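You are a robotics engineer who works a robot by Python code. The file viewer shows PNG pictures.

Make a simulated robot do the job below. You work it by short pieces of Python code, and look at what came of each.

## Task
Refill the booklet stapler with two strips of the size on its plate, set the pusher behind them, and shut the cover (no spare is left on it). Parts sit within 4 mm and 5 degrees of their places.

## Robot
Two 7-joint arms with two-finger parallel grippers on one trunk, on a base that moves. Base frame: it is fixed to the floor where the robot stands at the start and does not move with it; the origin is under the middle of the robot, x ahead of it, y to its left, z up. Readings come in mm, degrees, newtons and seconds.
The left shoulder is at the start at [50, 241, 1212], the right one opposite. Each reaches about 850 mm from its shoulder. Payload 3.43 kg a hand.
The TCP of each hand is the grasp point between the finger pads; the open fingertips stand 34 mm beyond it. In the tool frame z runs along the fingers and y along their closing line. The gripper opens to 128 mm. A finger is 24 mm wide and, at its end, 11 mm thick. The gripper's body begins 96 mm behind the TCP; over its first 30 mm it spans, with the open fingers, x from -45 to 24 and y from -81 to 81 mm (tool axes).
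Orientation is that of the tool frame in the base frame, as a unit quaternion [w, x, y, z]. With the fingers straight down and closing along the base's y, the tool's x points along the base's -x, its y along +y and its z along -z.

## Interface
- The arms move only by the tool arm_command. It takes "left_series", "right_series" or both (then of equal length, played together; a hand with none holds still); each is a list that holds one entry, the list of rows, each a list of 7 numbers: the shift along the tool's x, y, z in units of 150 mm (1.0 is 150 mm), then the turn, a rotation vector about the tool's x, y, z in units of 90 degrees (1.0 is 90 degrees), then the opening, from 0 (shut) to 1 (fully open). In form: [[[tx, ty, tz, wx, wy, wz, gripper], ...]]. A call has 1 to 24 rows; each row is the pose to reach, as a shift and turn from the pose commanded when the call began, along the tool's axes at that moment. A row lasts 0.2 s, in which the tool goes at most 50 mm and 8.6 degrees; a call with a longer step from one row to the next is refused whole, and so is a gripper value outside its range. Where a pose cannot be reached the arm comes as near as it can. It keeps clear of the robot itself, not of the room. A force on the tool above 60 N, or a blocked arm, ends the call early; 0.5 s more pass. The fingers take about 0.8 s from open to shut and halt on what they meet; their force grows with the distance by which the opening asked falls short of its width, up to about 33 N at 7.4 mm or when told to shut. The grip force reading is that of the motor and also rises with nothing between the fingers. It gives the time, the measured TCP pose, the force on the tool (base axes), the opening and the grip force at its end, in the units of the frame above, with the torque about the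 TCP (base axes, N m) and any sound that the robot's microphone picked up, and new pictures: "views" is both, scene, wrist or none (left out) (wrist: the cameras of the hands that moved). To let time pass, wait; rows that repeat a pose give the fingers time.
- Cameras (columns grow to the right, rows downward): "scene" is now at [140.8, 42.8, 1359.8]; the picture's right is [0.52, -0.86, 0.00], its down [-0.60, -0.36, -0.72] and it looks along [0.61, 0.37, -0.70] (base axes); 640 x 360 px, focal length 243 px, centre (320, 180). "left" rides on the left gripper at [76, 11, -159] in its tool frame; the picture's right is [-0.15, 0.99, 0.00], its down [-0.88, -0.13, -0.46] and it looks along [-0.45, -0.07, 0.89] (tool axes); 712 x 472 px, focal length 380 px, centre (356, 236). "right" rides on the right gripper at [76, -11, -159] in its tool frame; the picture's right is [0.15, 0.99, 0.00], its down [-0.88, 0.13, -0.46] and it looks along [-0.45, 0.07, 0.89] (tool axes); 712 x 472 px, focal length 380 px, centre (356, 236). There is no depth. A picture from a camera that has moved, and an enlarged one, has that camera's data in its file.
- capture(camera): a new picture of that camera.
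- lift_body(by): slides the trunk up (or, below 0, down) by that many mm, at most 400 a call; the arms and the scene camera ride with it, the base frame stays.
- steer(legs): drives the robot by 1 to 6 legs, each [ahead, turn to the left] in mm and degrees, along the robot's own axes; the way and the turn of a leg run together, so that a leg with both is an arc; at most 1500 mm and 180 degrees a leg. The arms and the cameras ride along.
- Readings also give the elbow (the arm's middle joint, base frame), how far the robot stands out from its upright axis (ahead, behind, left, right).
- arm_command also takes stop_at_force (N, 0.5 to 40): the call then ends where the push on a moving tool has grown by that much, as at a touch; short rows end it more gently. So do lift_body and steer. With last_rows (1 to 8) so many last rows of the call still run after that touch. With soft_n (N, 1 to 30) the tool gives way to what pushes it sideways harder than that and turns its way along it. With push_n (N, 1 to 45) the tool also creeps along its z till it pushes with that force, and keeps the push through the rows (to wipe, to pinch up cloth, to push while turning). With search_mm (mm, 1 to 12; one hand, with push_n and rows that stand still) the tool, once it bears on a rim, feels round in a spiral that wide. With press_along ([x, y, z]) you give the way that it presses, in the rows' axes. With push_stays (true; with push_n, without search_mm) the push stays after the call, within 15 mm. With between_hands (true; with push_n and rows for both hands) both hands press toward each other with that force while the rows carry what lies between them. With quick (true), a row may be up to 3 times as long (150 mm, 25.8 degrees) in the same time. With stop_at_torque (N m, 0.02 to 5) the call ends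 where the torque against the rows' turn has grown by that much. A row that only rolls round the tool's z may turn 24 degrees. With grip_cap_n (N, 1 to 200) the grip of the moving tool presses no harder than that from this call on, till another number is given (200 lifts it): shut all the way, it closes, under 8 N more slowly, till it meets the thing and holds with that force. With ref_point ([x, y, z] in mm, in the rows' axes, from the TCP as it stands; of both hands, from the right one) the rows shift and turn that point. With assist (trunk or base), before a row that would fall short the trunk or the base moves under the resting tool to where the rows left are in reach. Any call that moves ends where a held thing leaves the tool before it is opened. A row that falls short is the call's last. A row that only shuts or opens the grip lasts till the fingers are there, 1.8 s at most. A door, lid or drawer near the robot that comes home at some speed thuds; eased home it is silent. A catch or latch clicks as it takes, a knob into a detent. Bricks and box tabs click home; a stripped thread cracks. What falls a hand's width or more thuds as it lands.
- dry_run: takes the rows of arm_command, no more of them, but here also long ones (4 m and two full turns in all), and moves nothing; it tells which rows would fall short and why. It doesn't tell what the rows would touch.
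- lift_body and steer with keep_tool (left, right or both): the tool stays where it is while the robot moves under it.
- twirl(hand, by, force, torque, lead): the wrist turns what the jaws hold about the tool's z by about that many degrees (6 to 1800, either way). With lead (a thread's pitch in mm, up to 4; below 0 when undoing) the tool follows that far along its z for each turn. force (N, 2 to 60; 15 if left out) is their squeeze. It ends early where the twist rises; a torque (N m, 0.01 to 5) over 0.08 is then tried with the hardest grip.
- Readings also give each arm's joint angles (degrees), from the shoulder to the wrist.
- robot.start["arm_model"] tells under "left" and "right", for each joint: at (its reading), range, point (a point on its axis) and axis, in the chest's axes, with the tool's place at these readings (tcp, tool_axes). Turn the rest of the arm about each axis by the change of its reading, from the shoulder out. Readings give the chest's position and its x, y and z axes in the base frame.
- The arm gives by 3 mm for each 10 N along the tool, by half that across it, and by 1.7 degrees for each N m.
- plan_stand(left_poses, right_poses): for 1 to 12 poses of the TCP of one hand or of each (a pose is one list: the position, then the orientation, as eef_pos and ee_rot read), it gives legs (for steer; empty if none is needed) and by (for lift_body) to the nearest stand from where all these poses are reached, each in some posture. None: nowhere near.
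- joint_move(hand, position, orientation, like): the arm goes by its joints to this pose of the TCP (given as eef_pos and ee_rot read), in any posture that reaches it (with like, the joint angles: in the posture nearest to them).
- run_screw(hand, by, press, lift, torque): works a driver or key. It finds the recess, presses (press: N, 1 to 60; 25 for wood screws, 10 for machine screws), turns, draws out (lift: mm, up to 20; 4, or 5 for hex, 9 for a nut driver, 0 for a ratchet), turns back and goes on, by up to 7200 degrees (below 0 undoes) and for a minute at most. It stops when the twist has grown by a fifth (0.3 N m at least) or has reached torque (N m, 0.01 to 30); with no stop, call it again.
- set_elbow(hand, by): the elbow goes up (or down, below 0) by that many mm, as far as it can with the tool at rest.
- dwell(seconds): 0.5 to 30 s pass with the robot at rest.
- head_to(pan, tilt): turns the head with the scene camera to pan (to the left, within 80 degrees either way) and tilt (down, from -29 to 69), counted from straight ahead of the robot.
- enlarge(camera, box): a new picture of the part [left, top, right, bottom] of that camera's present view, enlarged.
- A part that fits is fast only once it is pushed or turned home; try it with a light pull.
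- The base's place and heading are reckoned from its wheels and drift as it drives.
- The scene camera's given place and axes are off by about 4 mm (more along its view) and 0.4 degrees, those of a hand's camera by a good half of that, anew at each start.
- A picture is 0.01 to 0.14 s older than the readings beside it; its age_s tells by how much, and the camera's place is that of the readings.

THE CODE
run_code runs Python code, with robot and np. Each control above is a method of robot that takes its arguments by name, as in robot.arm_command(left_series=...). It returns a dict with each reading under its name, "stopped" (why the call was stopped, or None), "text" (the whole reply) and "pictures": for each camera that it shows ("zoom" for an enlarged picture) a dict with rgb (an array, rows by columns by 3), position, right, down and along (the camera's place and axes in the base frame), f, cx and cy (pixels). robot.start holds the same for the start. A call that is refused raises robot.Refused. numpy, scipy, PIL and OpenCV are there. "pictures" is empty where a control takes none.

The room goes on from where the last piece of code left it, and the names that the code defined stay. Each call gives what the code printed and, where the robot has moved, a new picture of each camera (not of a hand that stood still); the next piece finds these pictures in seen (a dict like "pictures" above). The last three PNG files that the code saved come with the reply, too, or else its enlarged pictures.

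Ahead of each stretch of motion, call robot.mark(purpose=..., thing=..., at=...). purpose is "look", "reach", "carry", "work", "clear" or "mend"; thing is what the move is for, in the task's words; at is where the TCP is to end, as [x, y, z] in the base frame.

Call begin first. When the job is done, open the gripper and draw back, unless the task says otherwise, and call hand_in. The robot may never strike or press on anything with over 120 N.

Request:
begin()

```text
The code runs in /workdir/runs/start0.
clock: 0.0
left_eef_pos: [292.3, 368.0, 1102.7]
left_ee_rot: [0.002, -0.001, 1.0, 0.0]
left_force: [-0.3, 0.8, 0.5]
left_ft_torque: [0.0, -0.01, 0.03]
left_grip_width: 128.0
left_grip_force: 0.1
left_joint angles: [15.1, 109.4, 2.9, 128.4, 116.2, -92.3, 36.9]
left_elbow: [40.7, 531.4, 1317.7]
right_eef_pos: [370.6, -27.2, 1143.7]
right_ee_rot: [-0.001, 0.0, 1.0, 0.0]
right_force: [-0.2, -0.9, 1.3]
right_ft_torque: [0.0, 0.02, 0.0]
right_grip_width: 127.9
right_grip_force: 0.0
right_joint angles: [105.2, 17.1, -75.7, 100.3, -71.8, 105.2, -92.5]
right_elbow: [342.7, -315.1, 1295.9]
trunk travel left (down, up): [-383.0, 18.0]
robot x, y, heading: [1.7, -2.0, 0.1]
stands out: [417.0, 280.0, 606.0, 372.0]
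chest position: [1.0, 0.0, 1211.4]
chest axes: [[1.0, 0.0, 0.0], [0.0, 1.0, 0.0], [0.0, 0.0, 1.0]]
head pan, tilt: [31.2, 44.3]
at 0 s; pictures: scene, right, left
```

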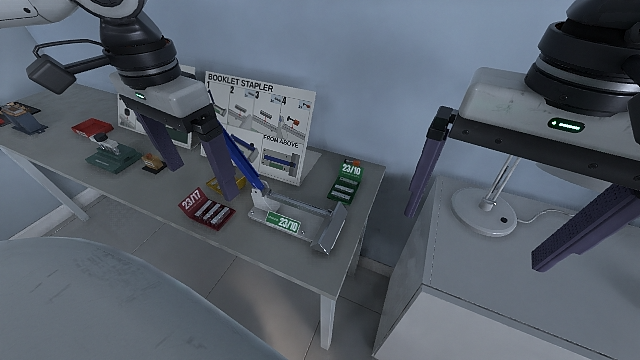

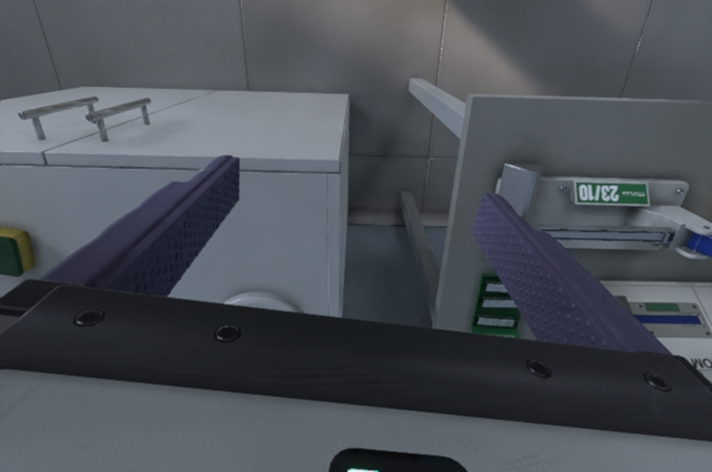

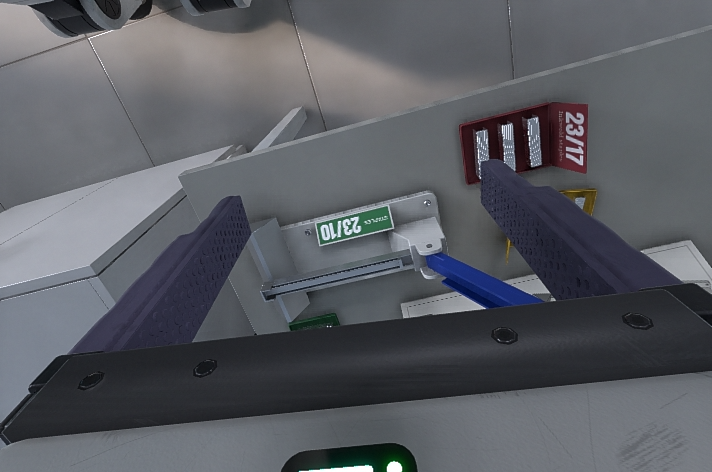

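```python
print(robot.start.keys())
for k,v in robot.start['pictures'].items():
    print(k,{a:(b if a!='rgb' else b.shape) for a,b in v.items()})
print(robot.start['arm_model'])
r=robot.enlarge(camera='scene',box=[195,60,325,190])
r=robot.enlarge(camera='scene',box=[230,140,380,265])
r=robot.enlarge(camera='scene',box=[160,150,280,240])
```

```text
dict_keys(['stopped', 'text', 'clock', 'left_eef_pos', 'left_ee_rot', 'left_force', 'left_ft_torque', 'left_grip_width', 'left_grip_force', 'left_joint angles', 'left_elbow', 'right_eef_pos', 'right_ee_rot', 'right_force', 'right_ft_torque', 'right_grip_width', 'right_grip_force', 'right_joint angles', 'right_elbow', 'trunk travel left (down, up)', 'robot x, y, heading', 'stands out', 'chest position', 'chest axes', 'head pan, tilt', 'pictures', 'arm_model'])
scene {'position': array([ 140.8,   42.8, 1359.8]), 'right': array([ 0.5177, -0.8555,  0.    ]), 'down': array([-0.598 , -0.3619, -0.7151]), 'along': array([ 0.6118,  0.3703, -0.699 ]), 'f': 242.9, 'cx': 320.0, 'cy': 180.0, 'age_s': 0.091, 'rgb': (360, 640, 3)}
right {'position': array([ 295.1,  -38.3, 1303.9]), 'right': array([-1.457e-01,  9.893e-01,  1.000e-04]), 'down': array([0.881 , 0.1297, 0.4548]), 'along': array([ 0.45  ,  0.0664, -0.8906]), 'f': 380.0, 'cx': 356.0, 'cy': 236.0, 'age_s': 0.107, 'rgb': (472, 712, 3)}
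left {'position': array([ 217.,  380., 1262.]), 'right': array([0.1442, 0.9896, 0.    ]), 'down': array([ 0.8803, -0.1282,  0.4568]), 'along': array([ 0.452 , -0.0659, -0.8896]), 'f': 380.0, 'cx': 356.0, 'cy': 236.0, 'age_s': 0.092, 'rgb': (472, 712, 3)}
{'left': {'at': [15.12, 109.35, 2.86, 128.37, 116.15, -92.3, 36.91], 'range': [[-66.0, 170.0], [-23.0, 147.0], [-147.0, 147.0], [2.0, 144.0], [-164.0, 164.0], [-115.0, 115.0], [-172.0, 172.0]], 'point': [[50.0, 176.8, 0.0], [50.0, 241.2, 0.0], [42.0, 328.9, 29.7], [42.2, 533.3, 105.3], [129.5, 490.4, 118.1], [292.7, 368.3, 126.5], [292.8, 368.3, 71.5]], 'axis': [[0.0, -1.0, 0.0], [0.9654, 0.0, 0.2609], [0.0864, -0.9435, -0.3199], [0.2939, 0.3309, -0.8967], [-0.8, 0.5986, -0.0413], [-0.5991, -0.8007, -0.0004], [-0.0011, 0.0004, 1.0]], 'slides': [False, False, False, False, False, False, False], 'tcp': [292.9, 368.2, -109.5], 'tool_axes': [[-1.0, -0.0017, -0.0011], [-0.0017, 1.0, -0.0004], [0.0011, -0.0004, -1.0]]}, 'right': {'at': [105.15, 17.11, -75.7, 100.33, -71.77, 105.22, -92.45], 'range': [[-66.0, 170.0], [-23.0, 147.0], [-147.0, 147.0], [2.0, 144.0], [-164.0, 164.0], [-115.0, 115.0], [-172.0, 172.0]], 'point': [[50.0, -176.7, 0.0], [50.0, -241.1, 0.0], [135.8, -268.5, 23.2], [340.2, -313.8, 83.7], [363.1, -223.8, 115.0], [371.6, -27.1, 168.7], [371.6, -27.1, 113.7]], 'axis': [[0.0, -1.0, 0.0], [0.2614, 0.0, -0.9652], [0.9225, -0.2942, 0.2499], [-0.3235, -0.236, 0.9163], [0.0418, 0.9639, 0.2631], [-0.9991, 0.0434, -0.0001], [0.0002, 0.0006, -1.0]], 'slides': [False, False, False, False, False, False, False], 'tcp': [371.7, -27.0, -67.3], 'tool_axes': [[-1.0, 0.0006, -0.0002], [0.0006, 1.0, 0.0006], [0.0002, 0.0006, -1.0]]}}
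at 0 s; pictures: 002_zoom.png, 003_zoom.png, 004_zoom.png
```

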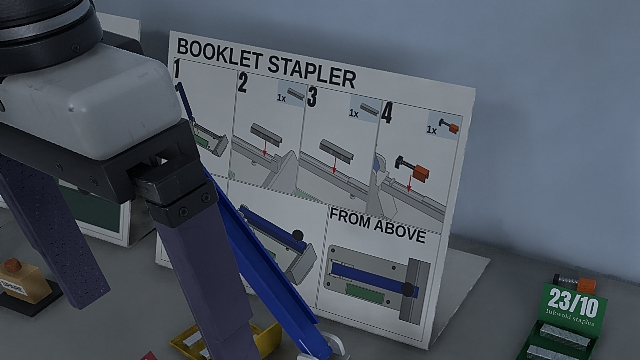

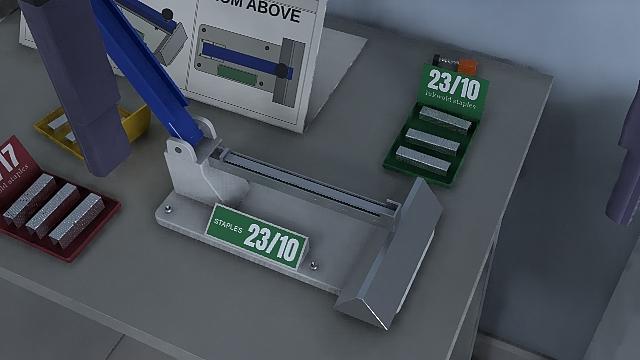

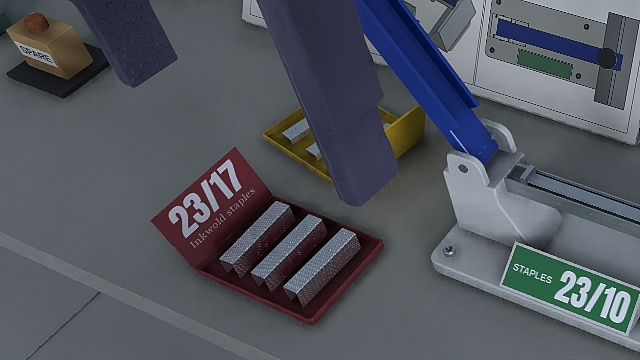

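```python
from PIL import Image
Z={}
def zoom(cam,box,name=None):
    r=robot.enlarge(camera=cam,box=box)
    p=r['pictures']['zoom']
    if name: Z[name]=p
    return p
def save(p,fn,s=1):
    im=Image.fromarray(p['rgb'] if isinstance(p,dict) else p)
    if s!=1: im=im.resize((int(im.width*s),int(im.height*s)),Image.LANCZOS)
    im.save(fn)
p=zoom('scene',[222,80,282,135],'c1');save(p,'a.png',2)
print({a:(b if a!='rgb' else b.shape) for a,b in p.items()})
p=zoom('scene',[265,88,325,143],'c2');save(p,'b.png',2)
p=zoom('scene',[320,150,380,205],'g');save(p,'c.png',2)
```

```text
{'position': array([ 140.8,   42.8, 1359.8]), 'right': array([ 0.5177, -0.8555,  0.    ]), 'down': array([-0.598 , -0.3619, -0.7151]), 'along': array([ 0.6118,  0.3703, -0.699 ]), 'f': 1590.1, 'cx': 765.1, 'cy': 654.5, 'age_s': 0.091, 'rgb': (360, 640, 3)}
at 0 s; pictures: a.png, b.png, c.png
```

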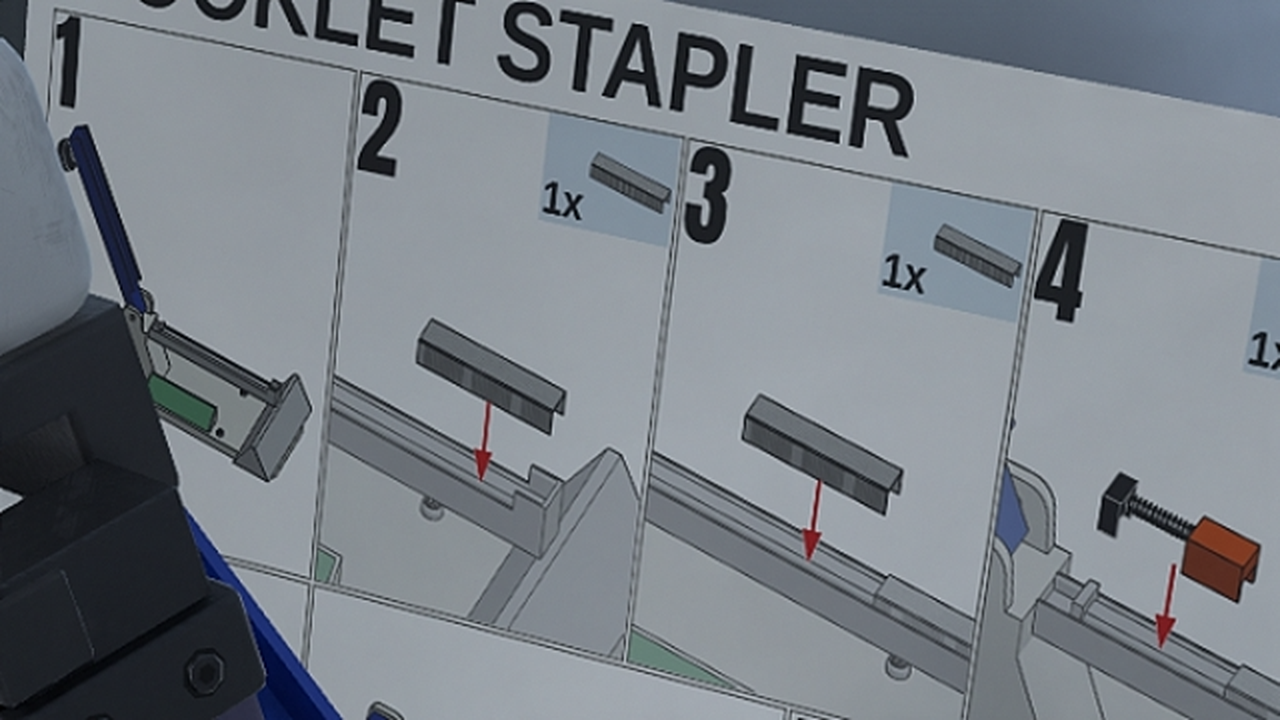

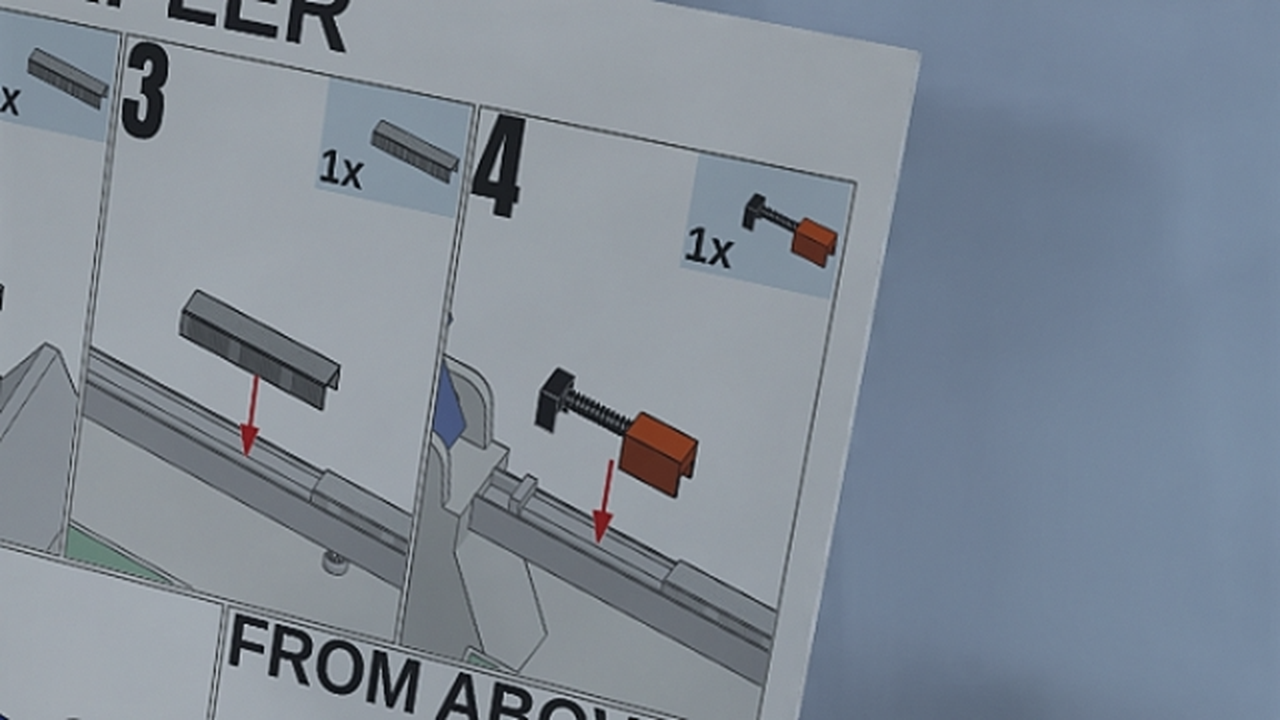

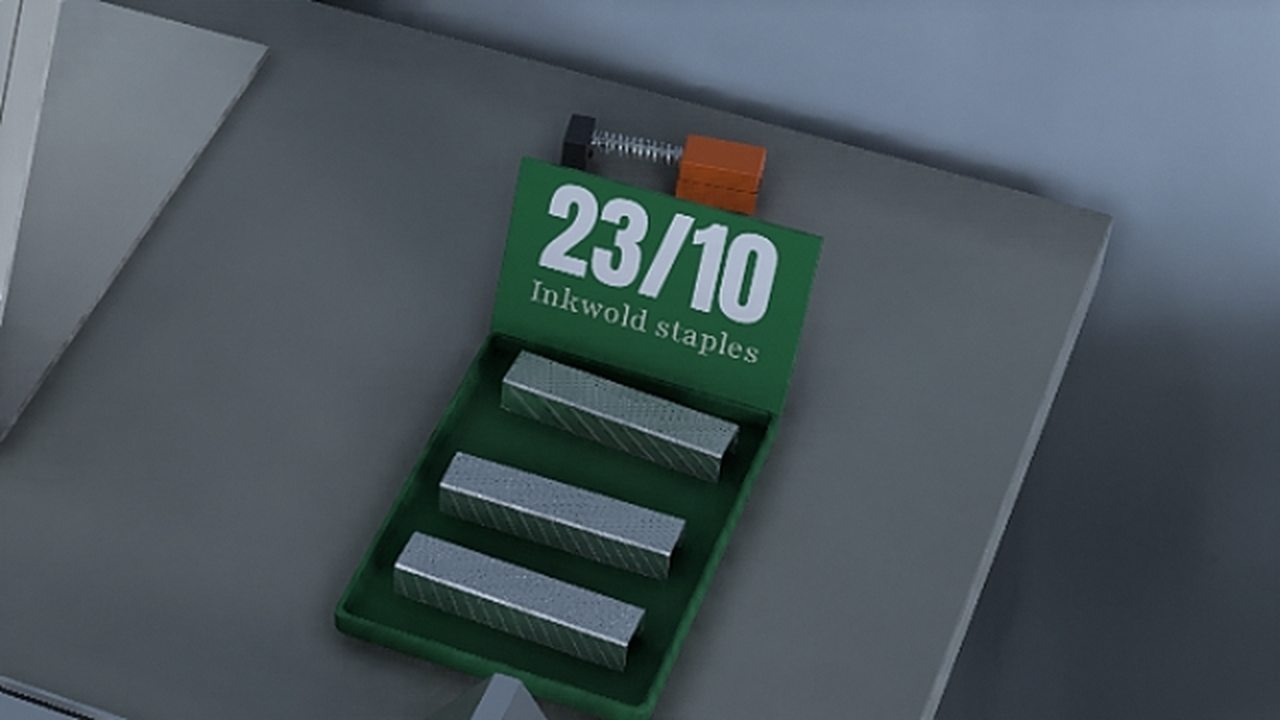

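```python
p=zoom('scene',[245,180,345,236],'s_st');save(p,'a.png',2)
p=zoom('left',[250,190,450,322],'l_st');save(p,'b.png',2)
p=zoom('right',[490,150,712,297],'r_st');save(p,'c.png',2)
```

```text
at 0 s; pictures: a.png, b.png, c.png
```

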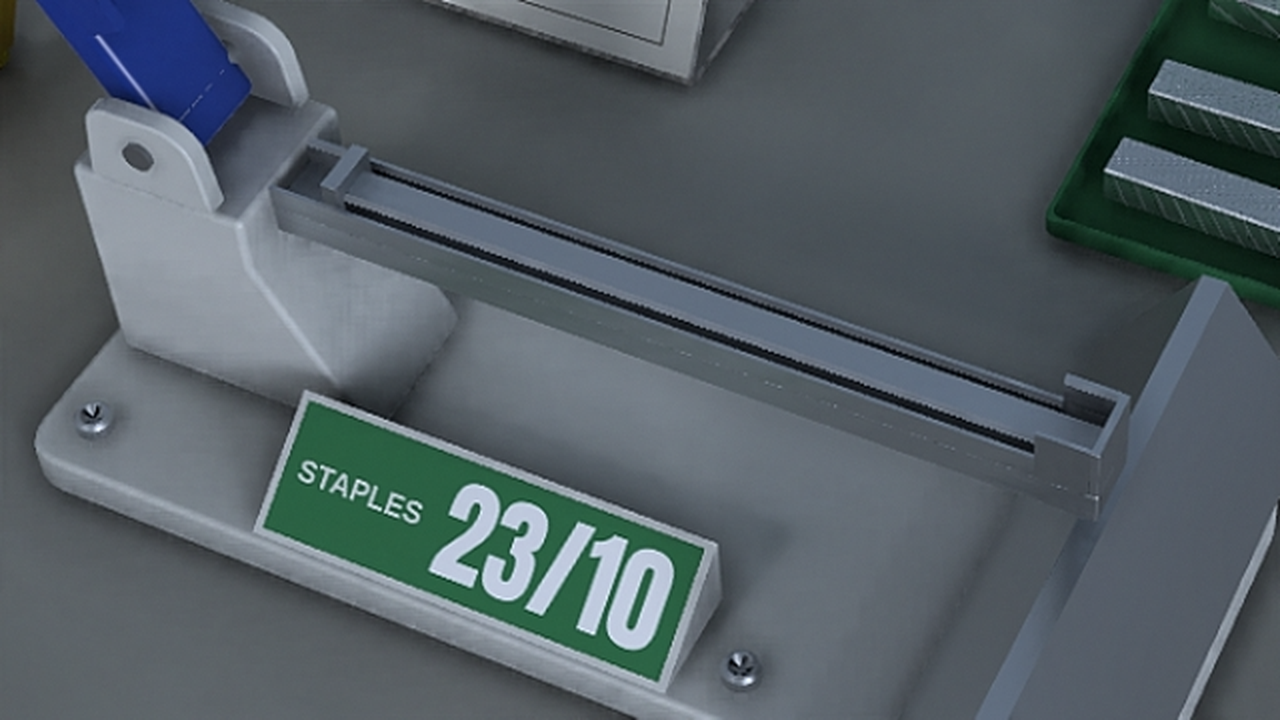

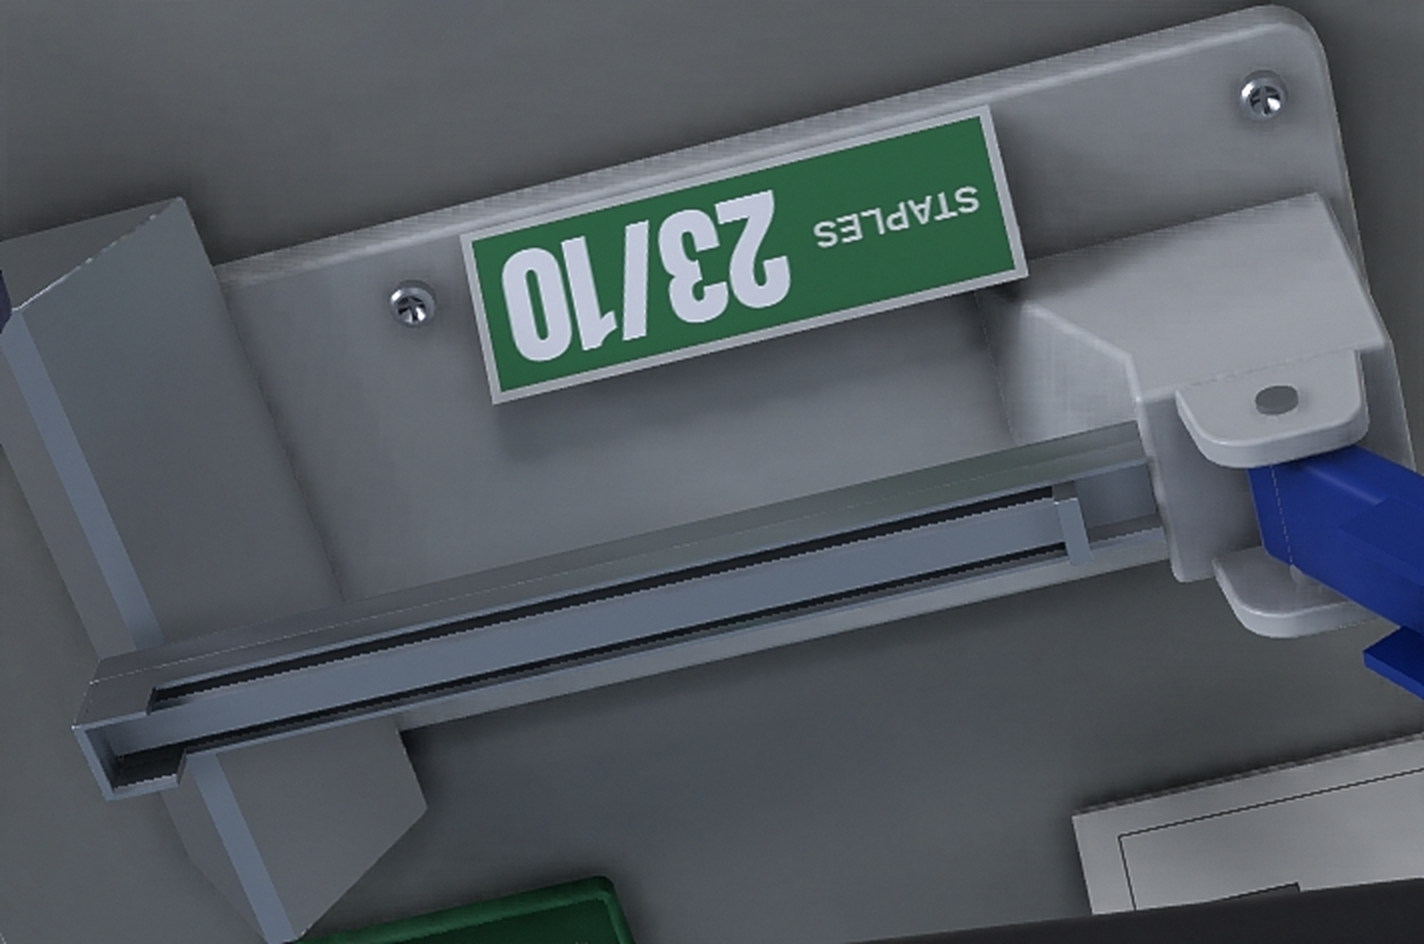

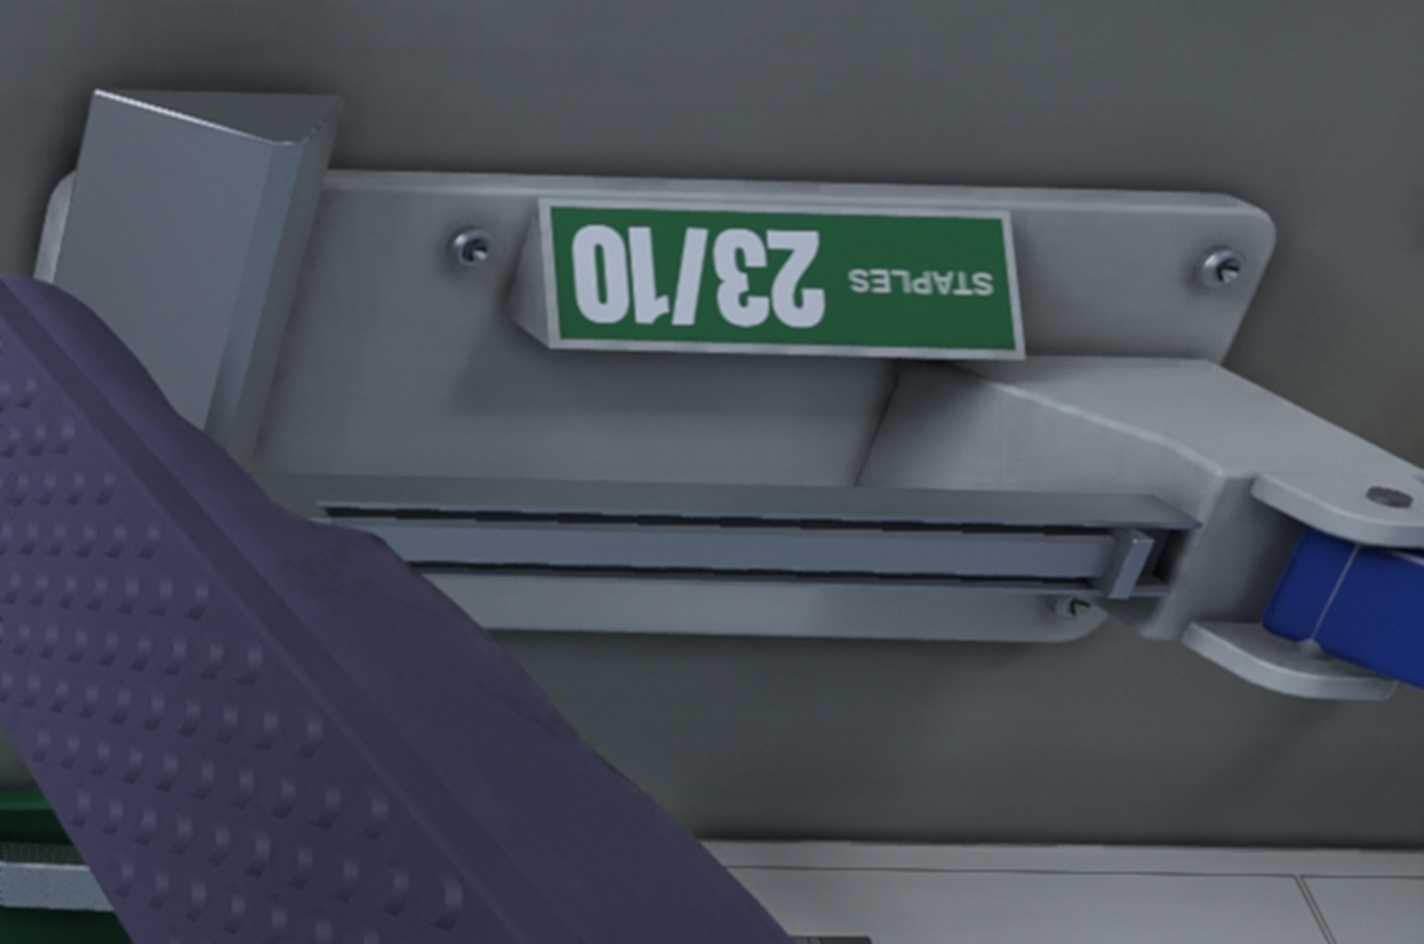

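```python
from scipy.spatial.transform import Rotation as Rot
np.set_printoptions(precision=2,suppress=True,linewidth=150)
def ray(p,u,v,s=1):
    u=u/s;v=v/s
    d=np.array(p['along'])+np.array(p['right'])*(u-p['cx'])/p['f']+np.array(p['down'])*(v-p['cy'])/p['f']
    return np.array(p['position'],float),d/np.linalg.norm(d)
def proj(p,X,s=1):
    d=np.array(X,float)-p['position'];z=d@p['along']
    return np.stack([(p['cx']+p['f']*(d@p['right'])/z)*s,(p['cy']+p['f']*(d@p['down'])/z)*s],-1)
def tri(rs):
    A=np.zeros((3,3));b=np.zeros(3)
    for o,d in rs:
        M=np.eye(3)-np.outer(d,d);A+=M;b+=M@o
    X=np.linalg.solve(A,b)
    return X,np.array([np.linalg.norm(np.cross(X-o,d)) for o,d in rs])
def onz(p,u,v,z,s=1):
    o,d=ray(p,u,v,s);return o+d*(z-o[2])/d[2]
F={'screw1':[(741,664),(412,305),(474,249)],'screw2':[(92,414),(1265,98),(1224,268)],
'pTL':[(304,391),(1028,276),(1025,358)],'pTR':[(716,543),(493,404),(549,348)],'pBL':[(254,531),(988,105),(1009,211)],'pBR':[(666,692),(461,236),(540,199)],
'pin':[(138,156),(1276,400),(1390,496)],'stopNF':[(335,191),(1057,501),(1133,539)],'stopFF':[(368,150),(1071,564),(1110,598)],
'noseN':[(1098,458),(73,727),None],'noseF':[(1130,396),(108,798),None],'noseNb':[(1035,434),(148,711),None],'noseFb':[(1067,374),(179,783),None],
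'wallNback':[(272,187),(1149,460),(1200,524)]}
for k,v in F.items():
    rs=[ray(Z[c],*uv,2) for c,uv in zip(['s_st','l_st','r_st'],v) if uv]
    print(k,*tri(rs))
```

```text
screw1 [437.9  279.54 794.12] [1.92 2.08 2.52]
screw2 [417.57 445.   794.59] [2.2  2.7  2.38]
pTL [439.28 397.2  811.23] [2.34 2.9  2.33]
pTR [452.36 294.26 810.82] [1.7  2.36 2.24]
pBL [413.   394.   791.25] [2.42 2.7  2.61]
pBR [425.77 291.06 790.95] [2.23 2.5  2.78]
pin [439.9  433.21 867.93] [2.38 2.66 2.15]
stopNF [459.26 395.99 859.52] [2.23 2.54 2.04]
stopFF [472.09 397.21 860.31] [2.39 2.34 1.9 ]
noseN [482.47 216.75 859.46] [1.03 1.03]
noseF [499.27 218.88 859.32] [0.71 0.71]
noseNb [481.47 230.78 858.87] [0.97 0.97]
noseFb [497.59 232.67 859.5 ] [0.82 0.82]
wallNback [456.12 412.52 854.56] [2.6  2.81 2.38]
at 0 s; pictures: none, as the robot has not moved
```

```python
p=zoom('right',[440,260,560,340],'r_g');save(p,'a.png',2)
p=zoom('scene',[190,90,290,200],'s_cov');save(p,'b.png',2)
p=zoom('left',[400,200,600,332],'l_cov');save(p,'c.png',2)
```

```text
at 0 s; pictures: a.png, b.png, c.png
```

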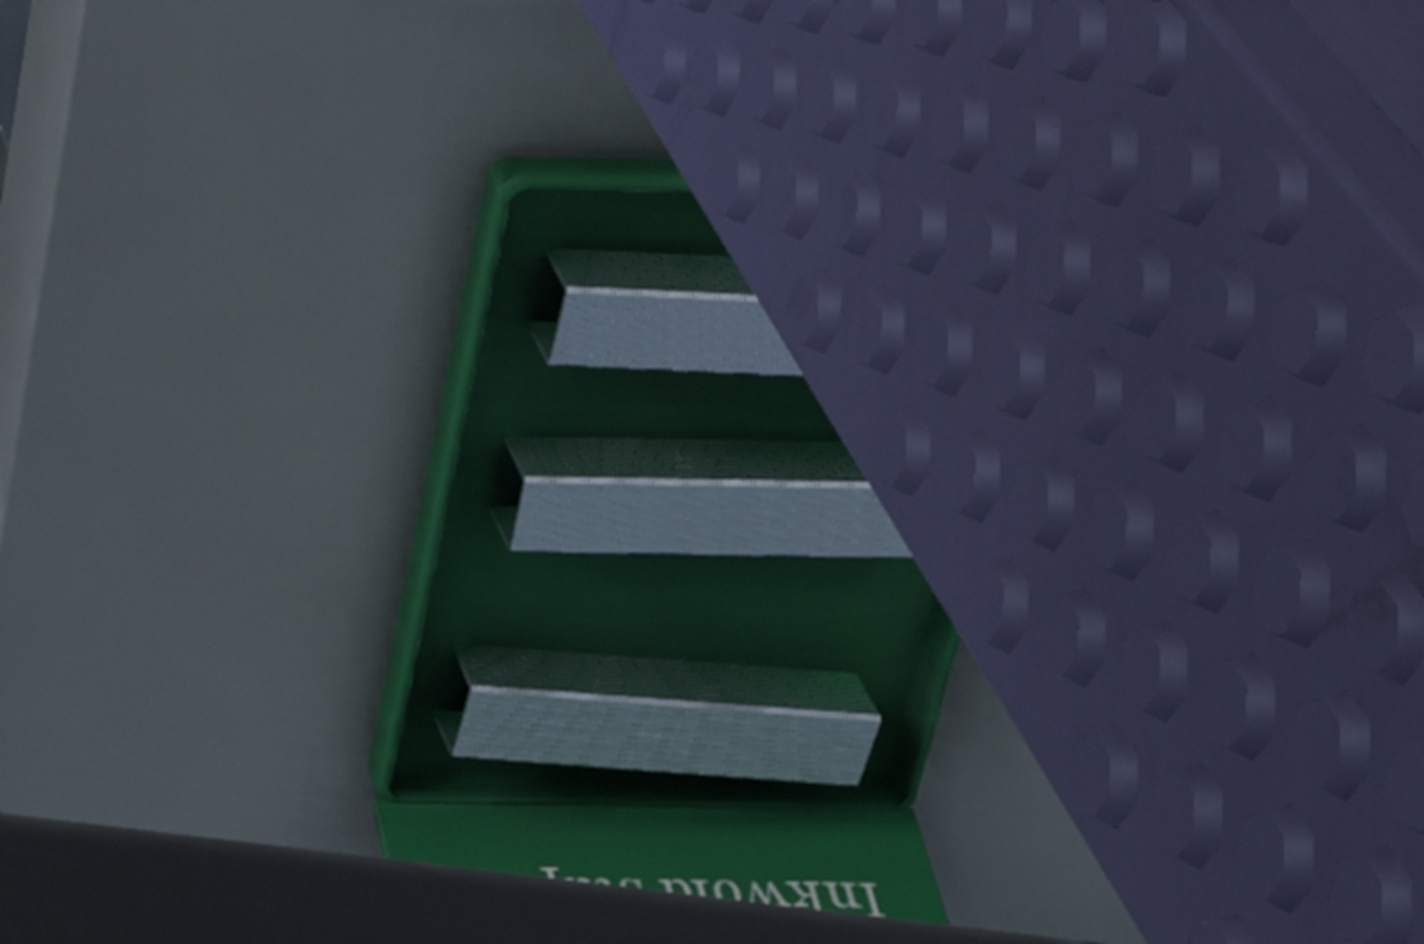

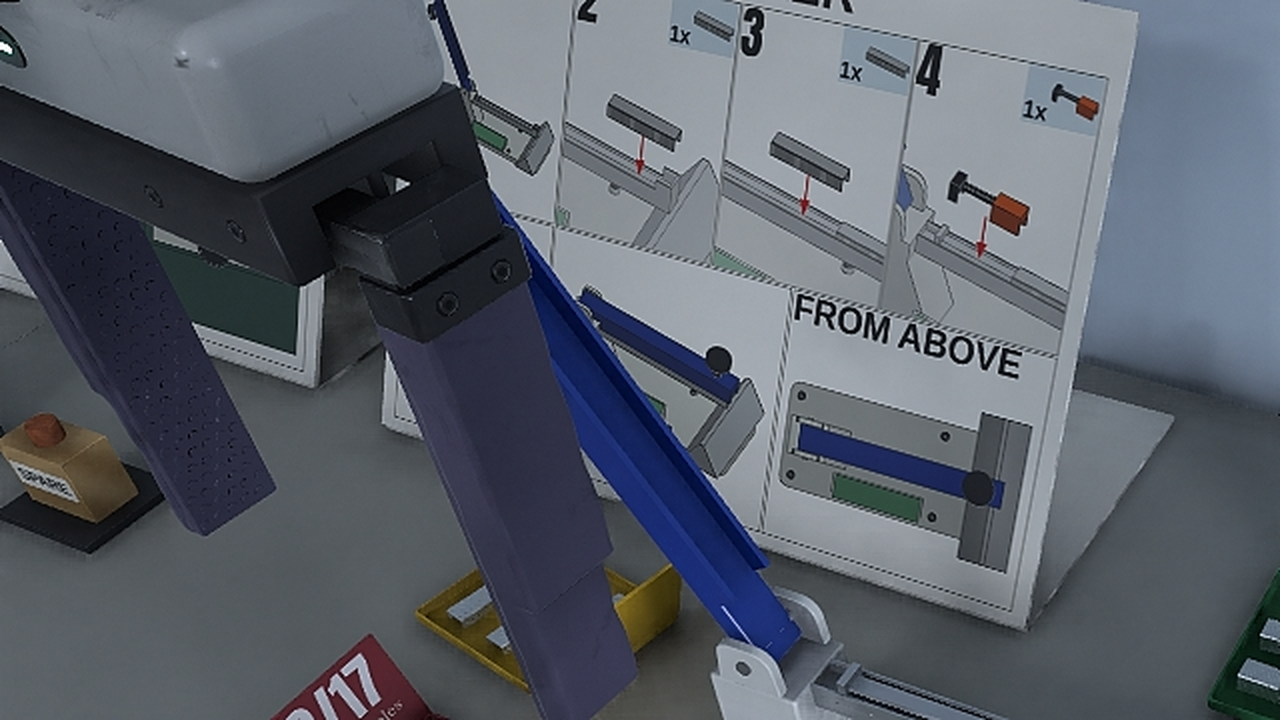

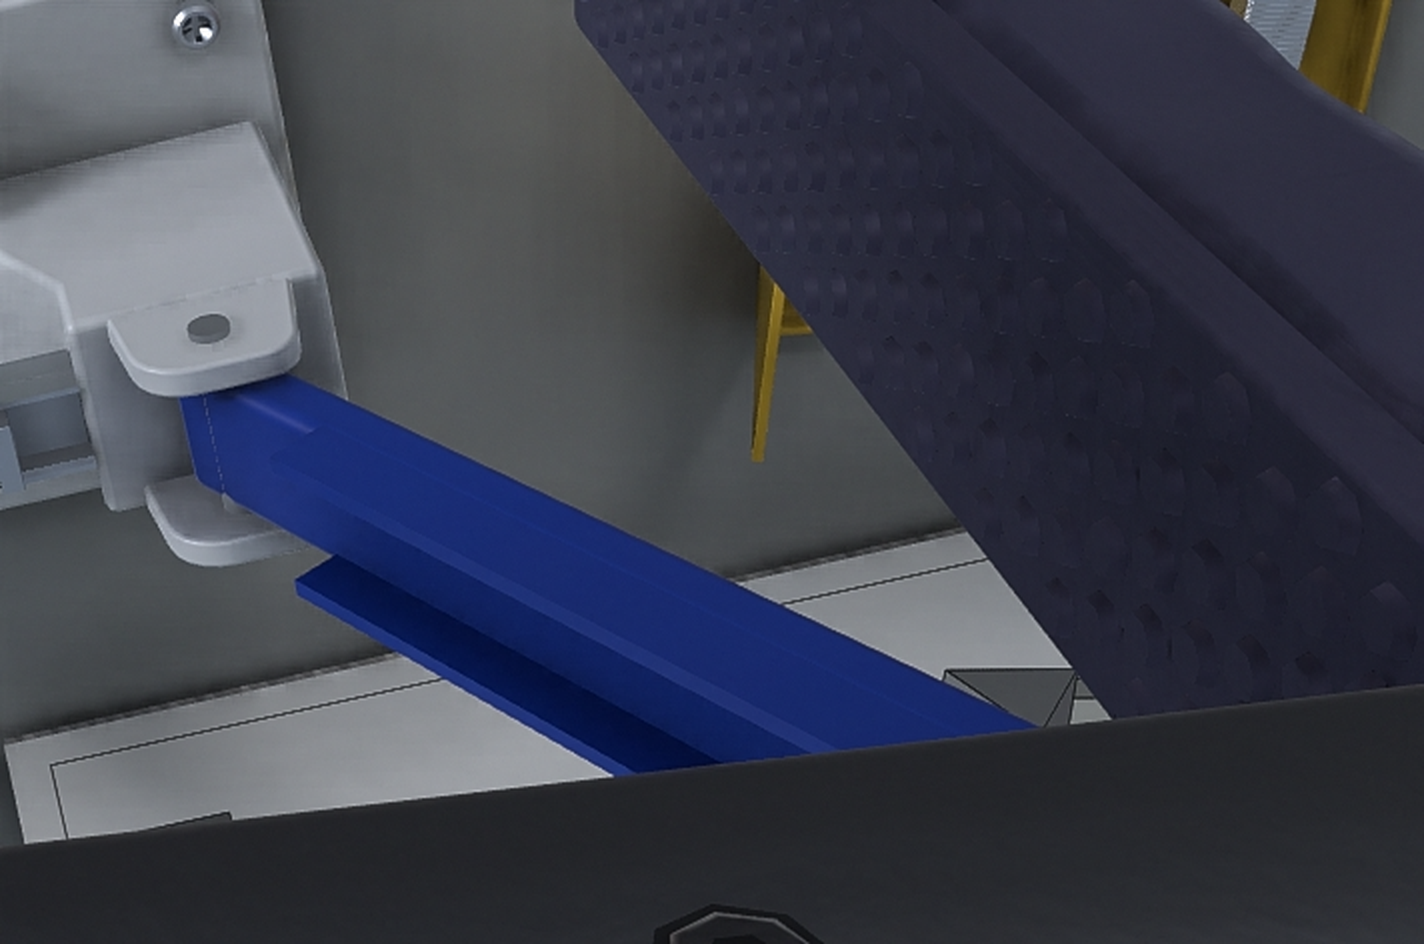

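```python
G={'s1NR':[(627,644),(567,288)],'s1FR':[(645,609),(549,364)],'s2NR':[(669,552),(524,477)],'s2FR':[(685,520),(512,549)],
's3NR':[(722,455),(471,686)],'s3FR':[(739,426),(453,755)],'s3NL':[(502,380),(880,716)],'s3FL':[(522,351),(859,785)],'s1b':[(624,670),(548,252)],'s3b':[(717,481),(457,649)]}
for k,v in G.items():
    print(k,*tri([ray(Z[c],*uv,2) for c,uv in zip(['g','r_g'],v)]))
for uv in [(395,564),(415,532),(440,484),(459,452)]: print(onz(Z['g'],*uv,792,2))
print('pusher')
for uv in [(689,135),(767,147),(761,176),(682,164),(573,115),(595,118),(586,143),(564,140)]: print(onz(Z['g'],*uv,798,2),onz(Z['g'],*uv,805,2))
print('lid')
for uv in [(523,157),(823,238)]: print(onz(Z['g'],*uv,815,2),onz(Z['g'],*uv,825,2))
print('table',onz(Z['g'],1112,217,780,2), onz(robot.start['pictures']['scene'],333,298,780))
print('card',onz(Z['s_cov'],1028,629,780,2),onz(Z['s_cov'],1172,415,780,2),onz(Z['s_cov'],384,427,780,2), [onz(Z['s_cov'],1137,13,z,2) for z in (960,980,1000,1020)])
p=zoom('scene',[335,150,371,170],'s_pu');save(p,'a.png',2)
p=zoom('scene',[230,130,310,185],'c3');save(p,'b.png',2)
p=zoom('scene',[0,60,220,184],'c4');save(p,'c.png',2)
```

```text
s1NR [606.33 220.71 797.94] [0.31 0.31]
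s1FR [619.02 222.23 797.35] [0.18 0.18]
s2NR [638.99 225.4  796.34] [0.59 0.59]
s2FR [650.54 226.81 796.86] [0.22 0.22]
s3NR [675.01 228.36 796.97] [0.46 0.46]
s3FR [688.   229.71 795.86] [0.08 0.08]
s3NL [672.75 288.79 795.01] [0.03 0.03]
s3FL [684.65 289.36 795.61] [0.24 0.24]
s1b [606.22 220.68 789.09] [0.1 0.1]
s3b [675.28 228.88 787.73] [0.06 0.06]
[605.57 282.28 792.  ]
[617.35 283.29 792.  ]
[634.84 285.9  792.  ]
[647.09 287.19 792.  ]
pusher
[782.5  288.88 798.  ] [774.5  285.82 805.  ]
[788.92 268.35 798.  ] [780.84 265.54 805.  ]
[776.86 264.63 798.  ] [768.94 261.87 805.  ]
[770.32 285.18 798.  ] [762.47 282.16 805.  ]
[773.68 320.17 798.  ] [765.8  316.72 805.  ]
[775.67 314.36 798.  ] [767.76 310.98 805.  ]
[764.73 311.61 798.  ] [756.96 308.27 805.  ]
[762.75 317.37 798.  ] [755.   313.95 805.  ]
lid
[732.03 315.16 815.  ] [721.18 310.16 825.  ]
[743.39 233.93 815.  ] [732.33 230.43 825.  ]
table [831.52 181.42 780.  ] [334.18 125.2  780.  ]
card [587.68 393.88 780.  ] [775.91 421.44 780.  ] [528.71 808.19 780.  ] [array([885.69, 511.41, 960.  ]), array([848.43, 487.96, 980.  ]), array([ 811.16,  464.52, 1000.  ]), array([ 773.9 ,  441.08, 1020.  ])]
at 0 s; pictures: a.png, b.png, c.png
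```

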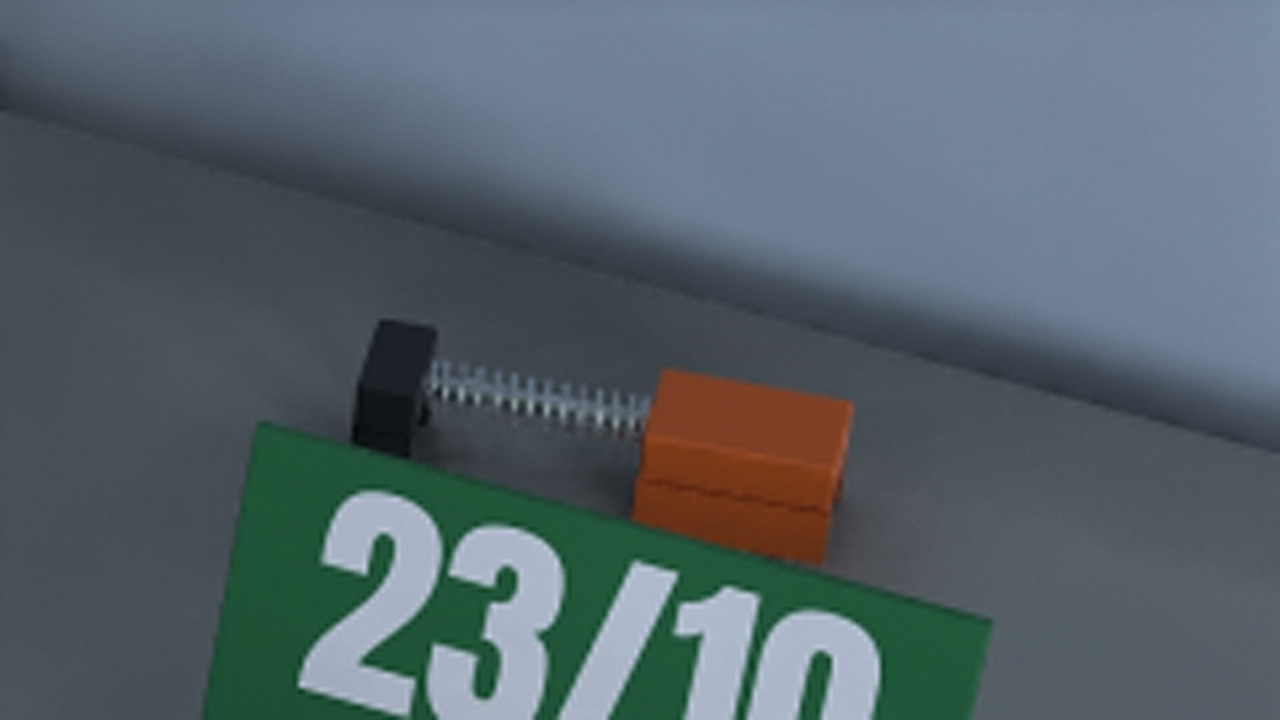

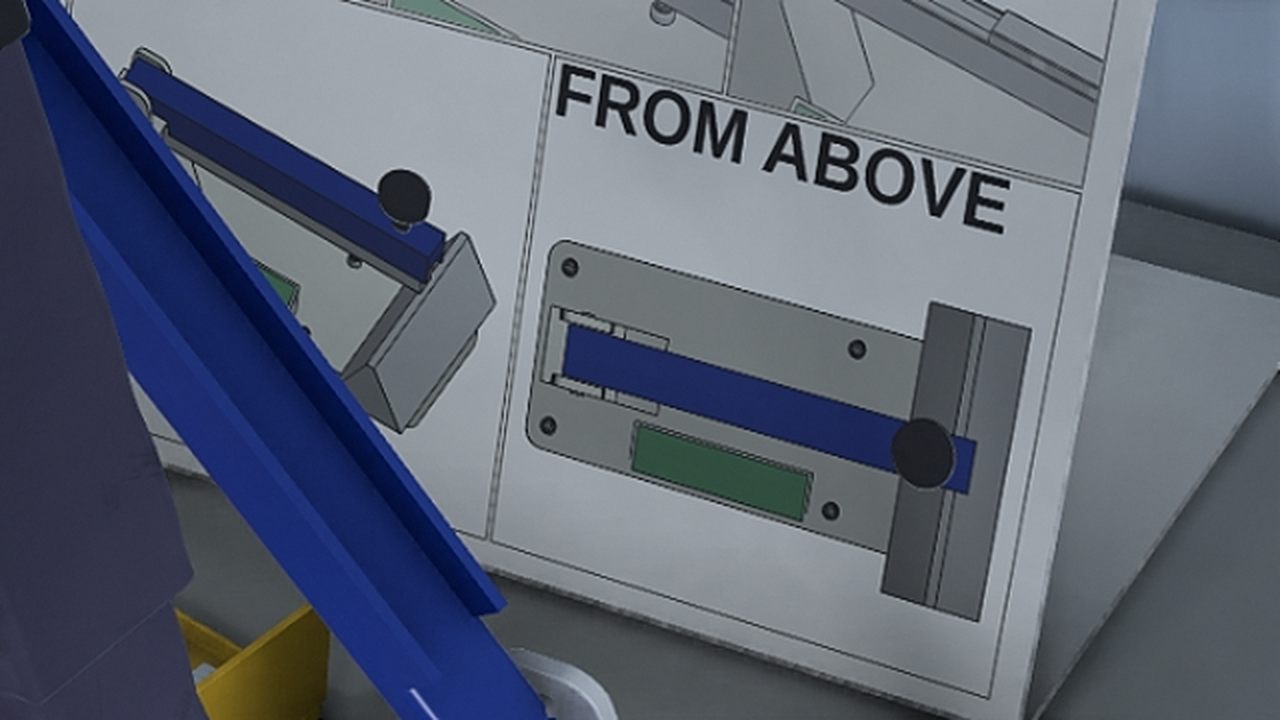

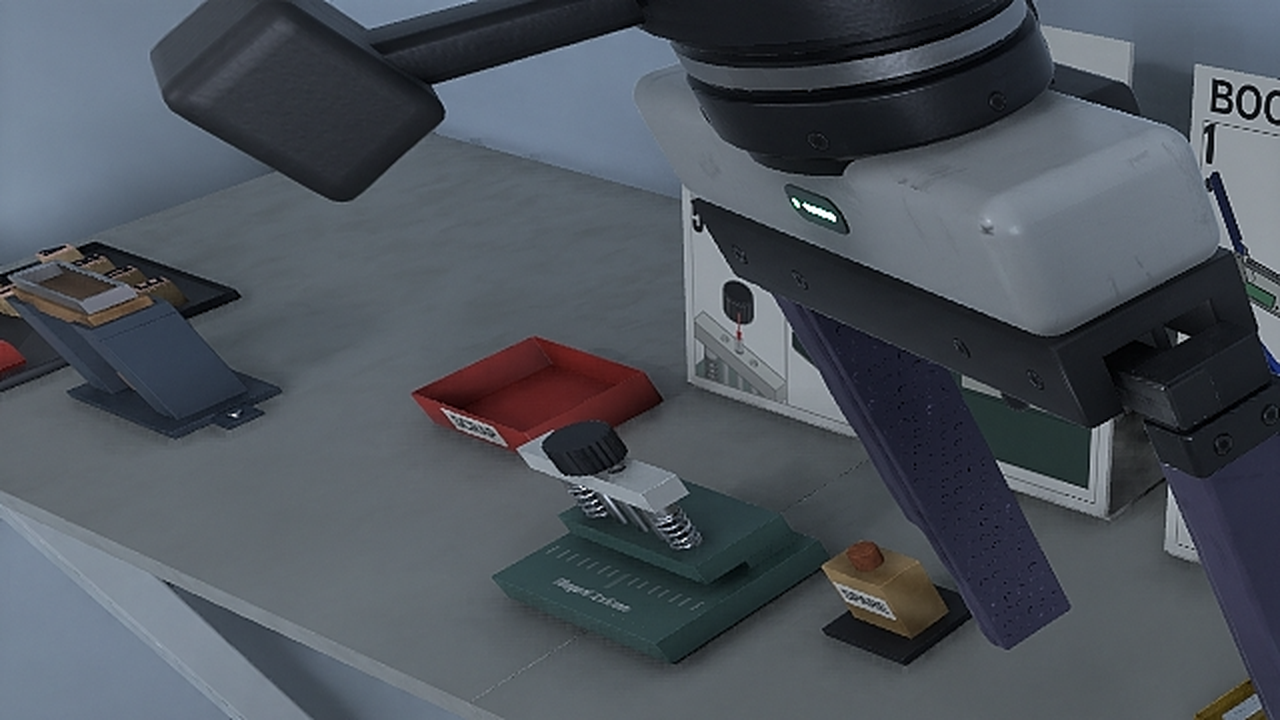

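```python
def Rdown(yaw):
    # tool x points along the rail toward the nose: yaw=0 -> base -y
    a=np.radians(yaw);x=np.array([np.sin(a),-np.cos(a),0]);z=np.array([0,0,-1.]);return np.stack([x,np.cross(z,x),z],1)
def q(R):
    x,y,z,w=Rot.from_matrix(R).as_quat();return [w,x,y,z]
def Rq(qq): return Rot.from_quat([qq[1],qq[2],qq[3],qq[0]]).as_matrix()
poses=[[610,251,823]+q(Rdown(5)),[641,256,823]+q(Rdown(7)),[773,274,825]+q(Rdown(17)),[773,274,900]+q(Rdown(17)),[487,250,888]+q(Rdown(7)),[472,350,890]+q(Rdown(7)),[472,350,950]+q(Rdown(7))]
print(robot.plan_stand(left_poses=poses)['text'])
print(robot.plan_stand(right_poses=poses)['text'])
print(robot.plan_stand(left_poses=poses[:2]+poses[4:])['text'])
P=robot.start['pictures']
print('leg foot',onz(P['scene'],325,348,0),onz(P['left'],302,108,0),onz(P['right'],412,82,0))
print('corner',tri([ray(P['scene'],335,297),ray(P['left'],179,177),ray(P['right'],472,96)]))
print('edge',onz(P['left'],711,29,785))
print('cab',tri([ray(P['scene'],423,284),ray(P['right'],341,162)]))
p=zoom('left',[0,0,330,219],'l_b');save(p,'a.png',1.5)
```

```text
legs: [[0.0, 45.0], [106.1, 0.0], [0.0, -105.0]]
by: -200.0
legs: [[0.0, 63.4], [167.7, 0.0], [0.0, -3.4]]
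by: -100.0
legs: [[75.0, 0.0], [0.0, -15.0]]
by: 0.0
leg foot [378.74 159.44   0.  ] [380.26 182.45   0.  ] [381.82 155.34   0.  ]
corner (array([339.27, 122.79, 775.9 ]), array([0.56, 3.35, 3.9 ]))
edge [261.91 769.01 785.  ]
cab (array([426.72, -34.12, 856.76]), array([3.67, 3.67]))
at 0 s; pictures: scene, a.png
```

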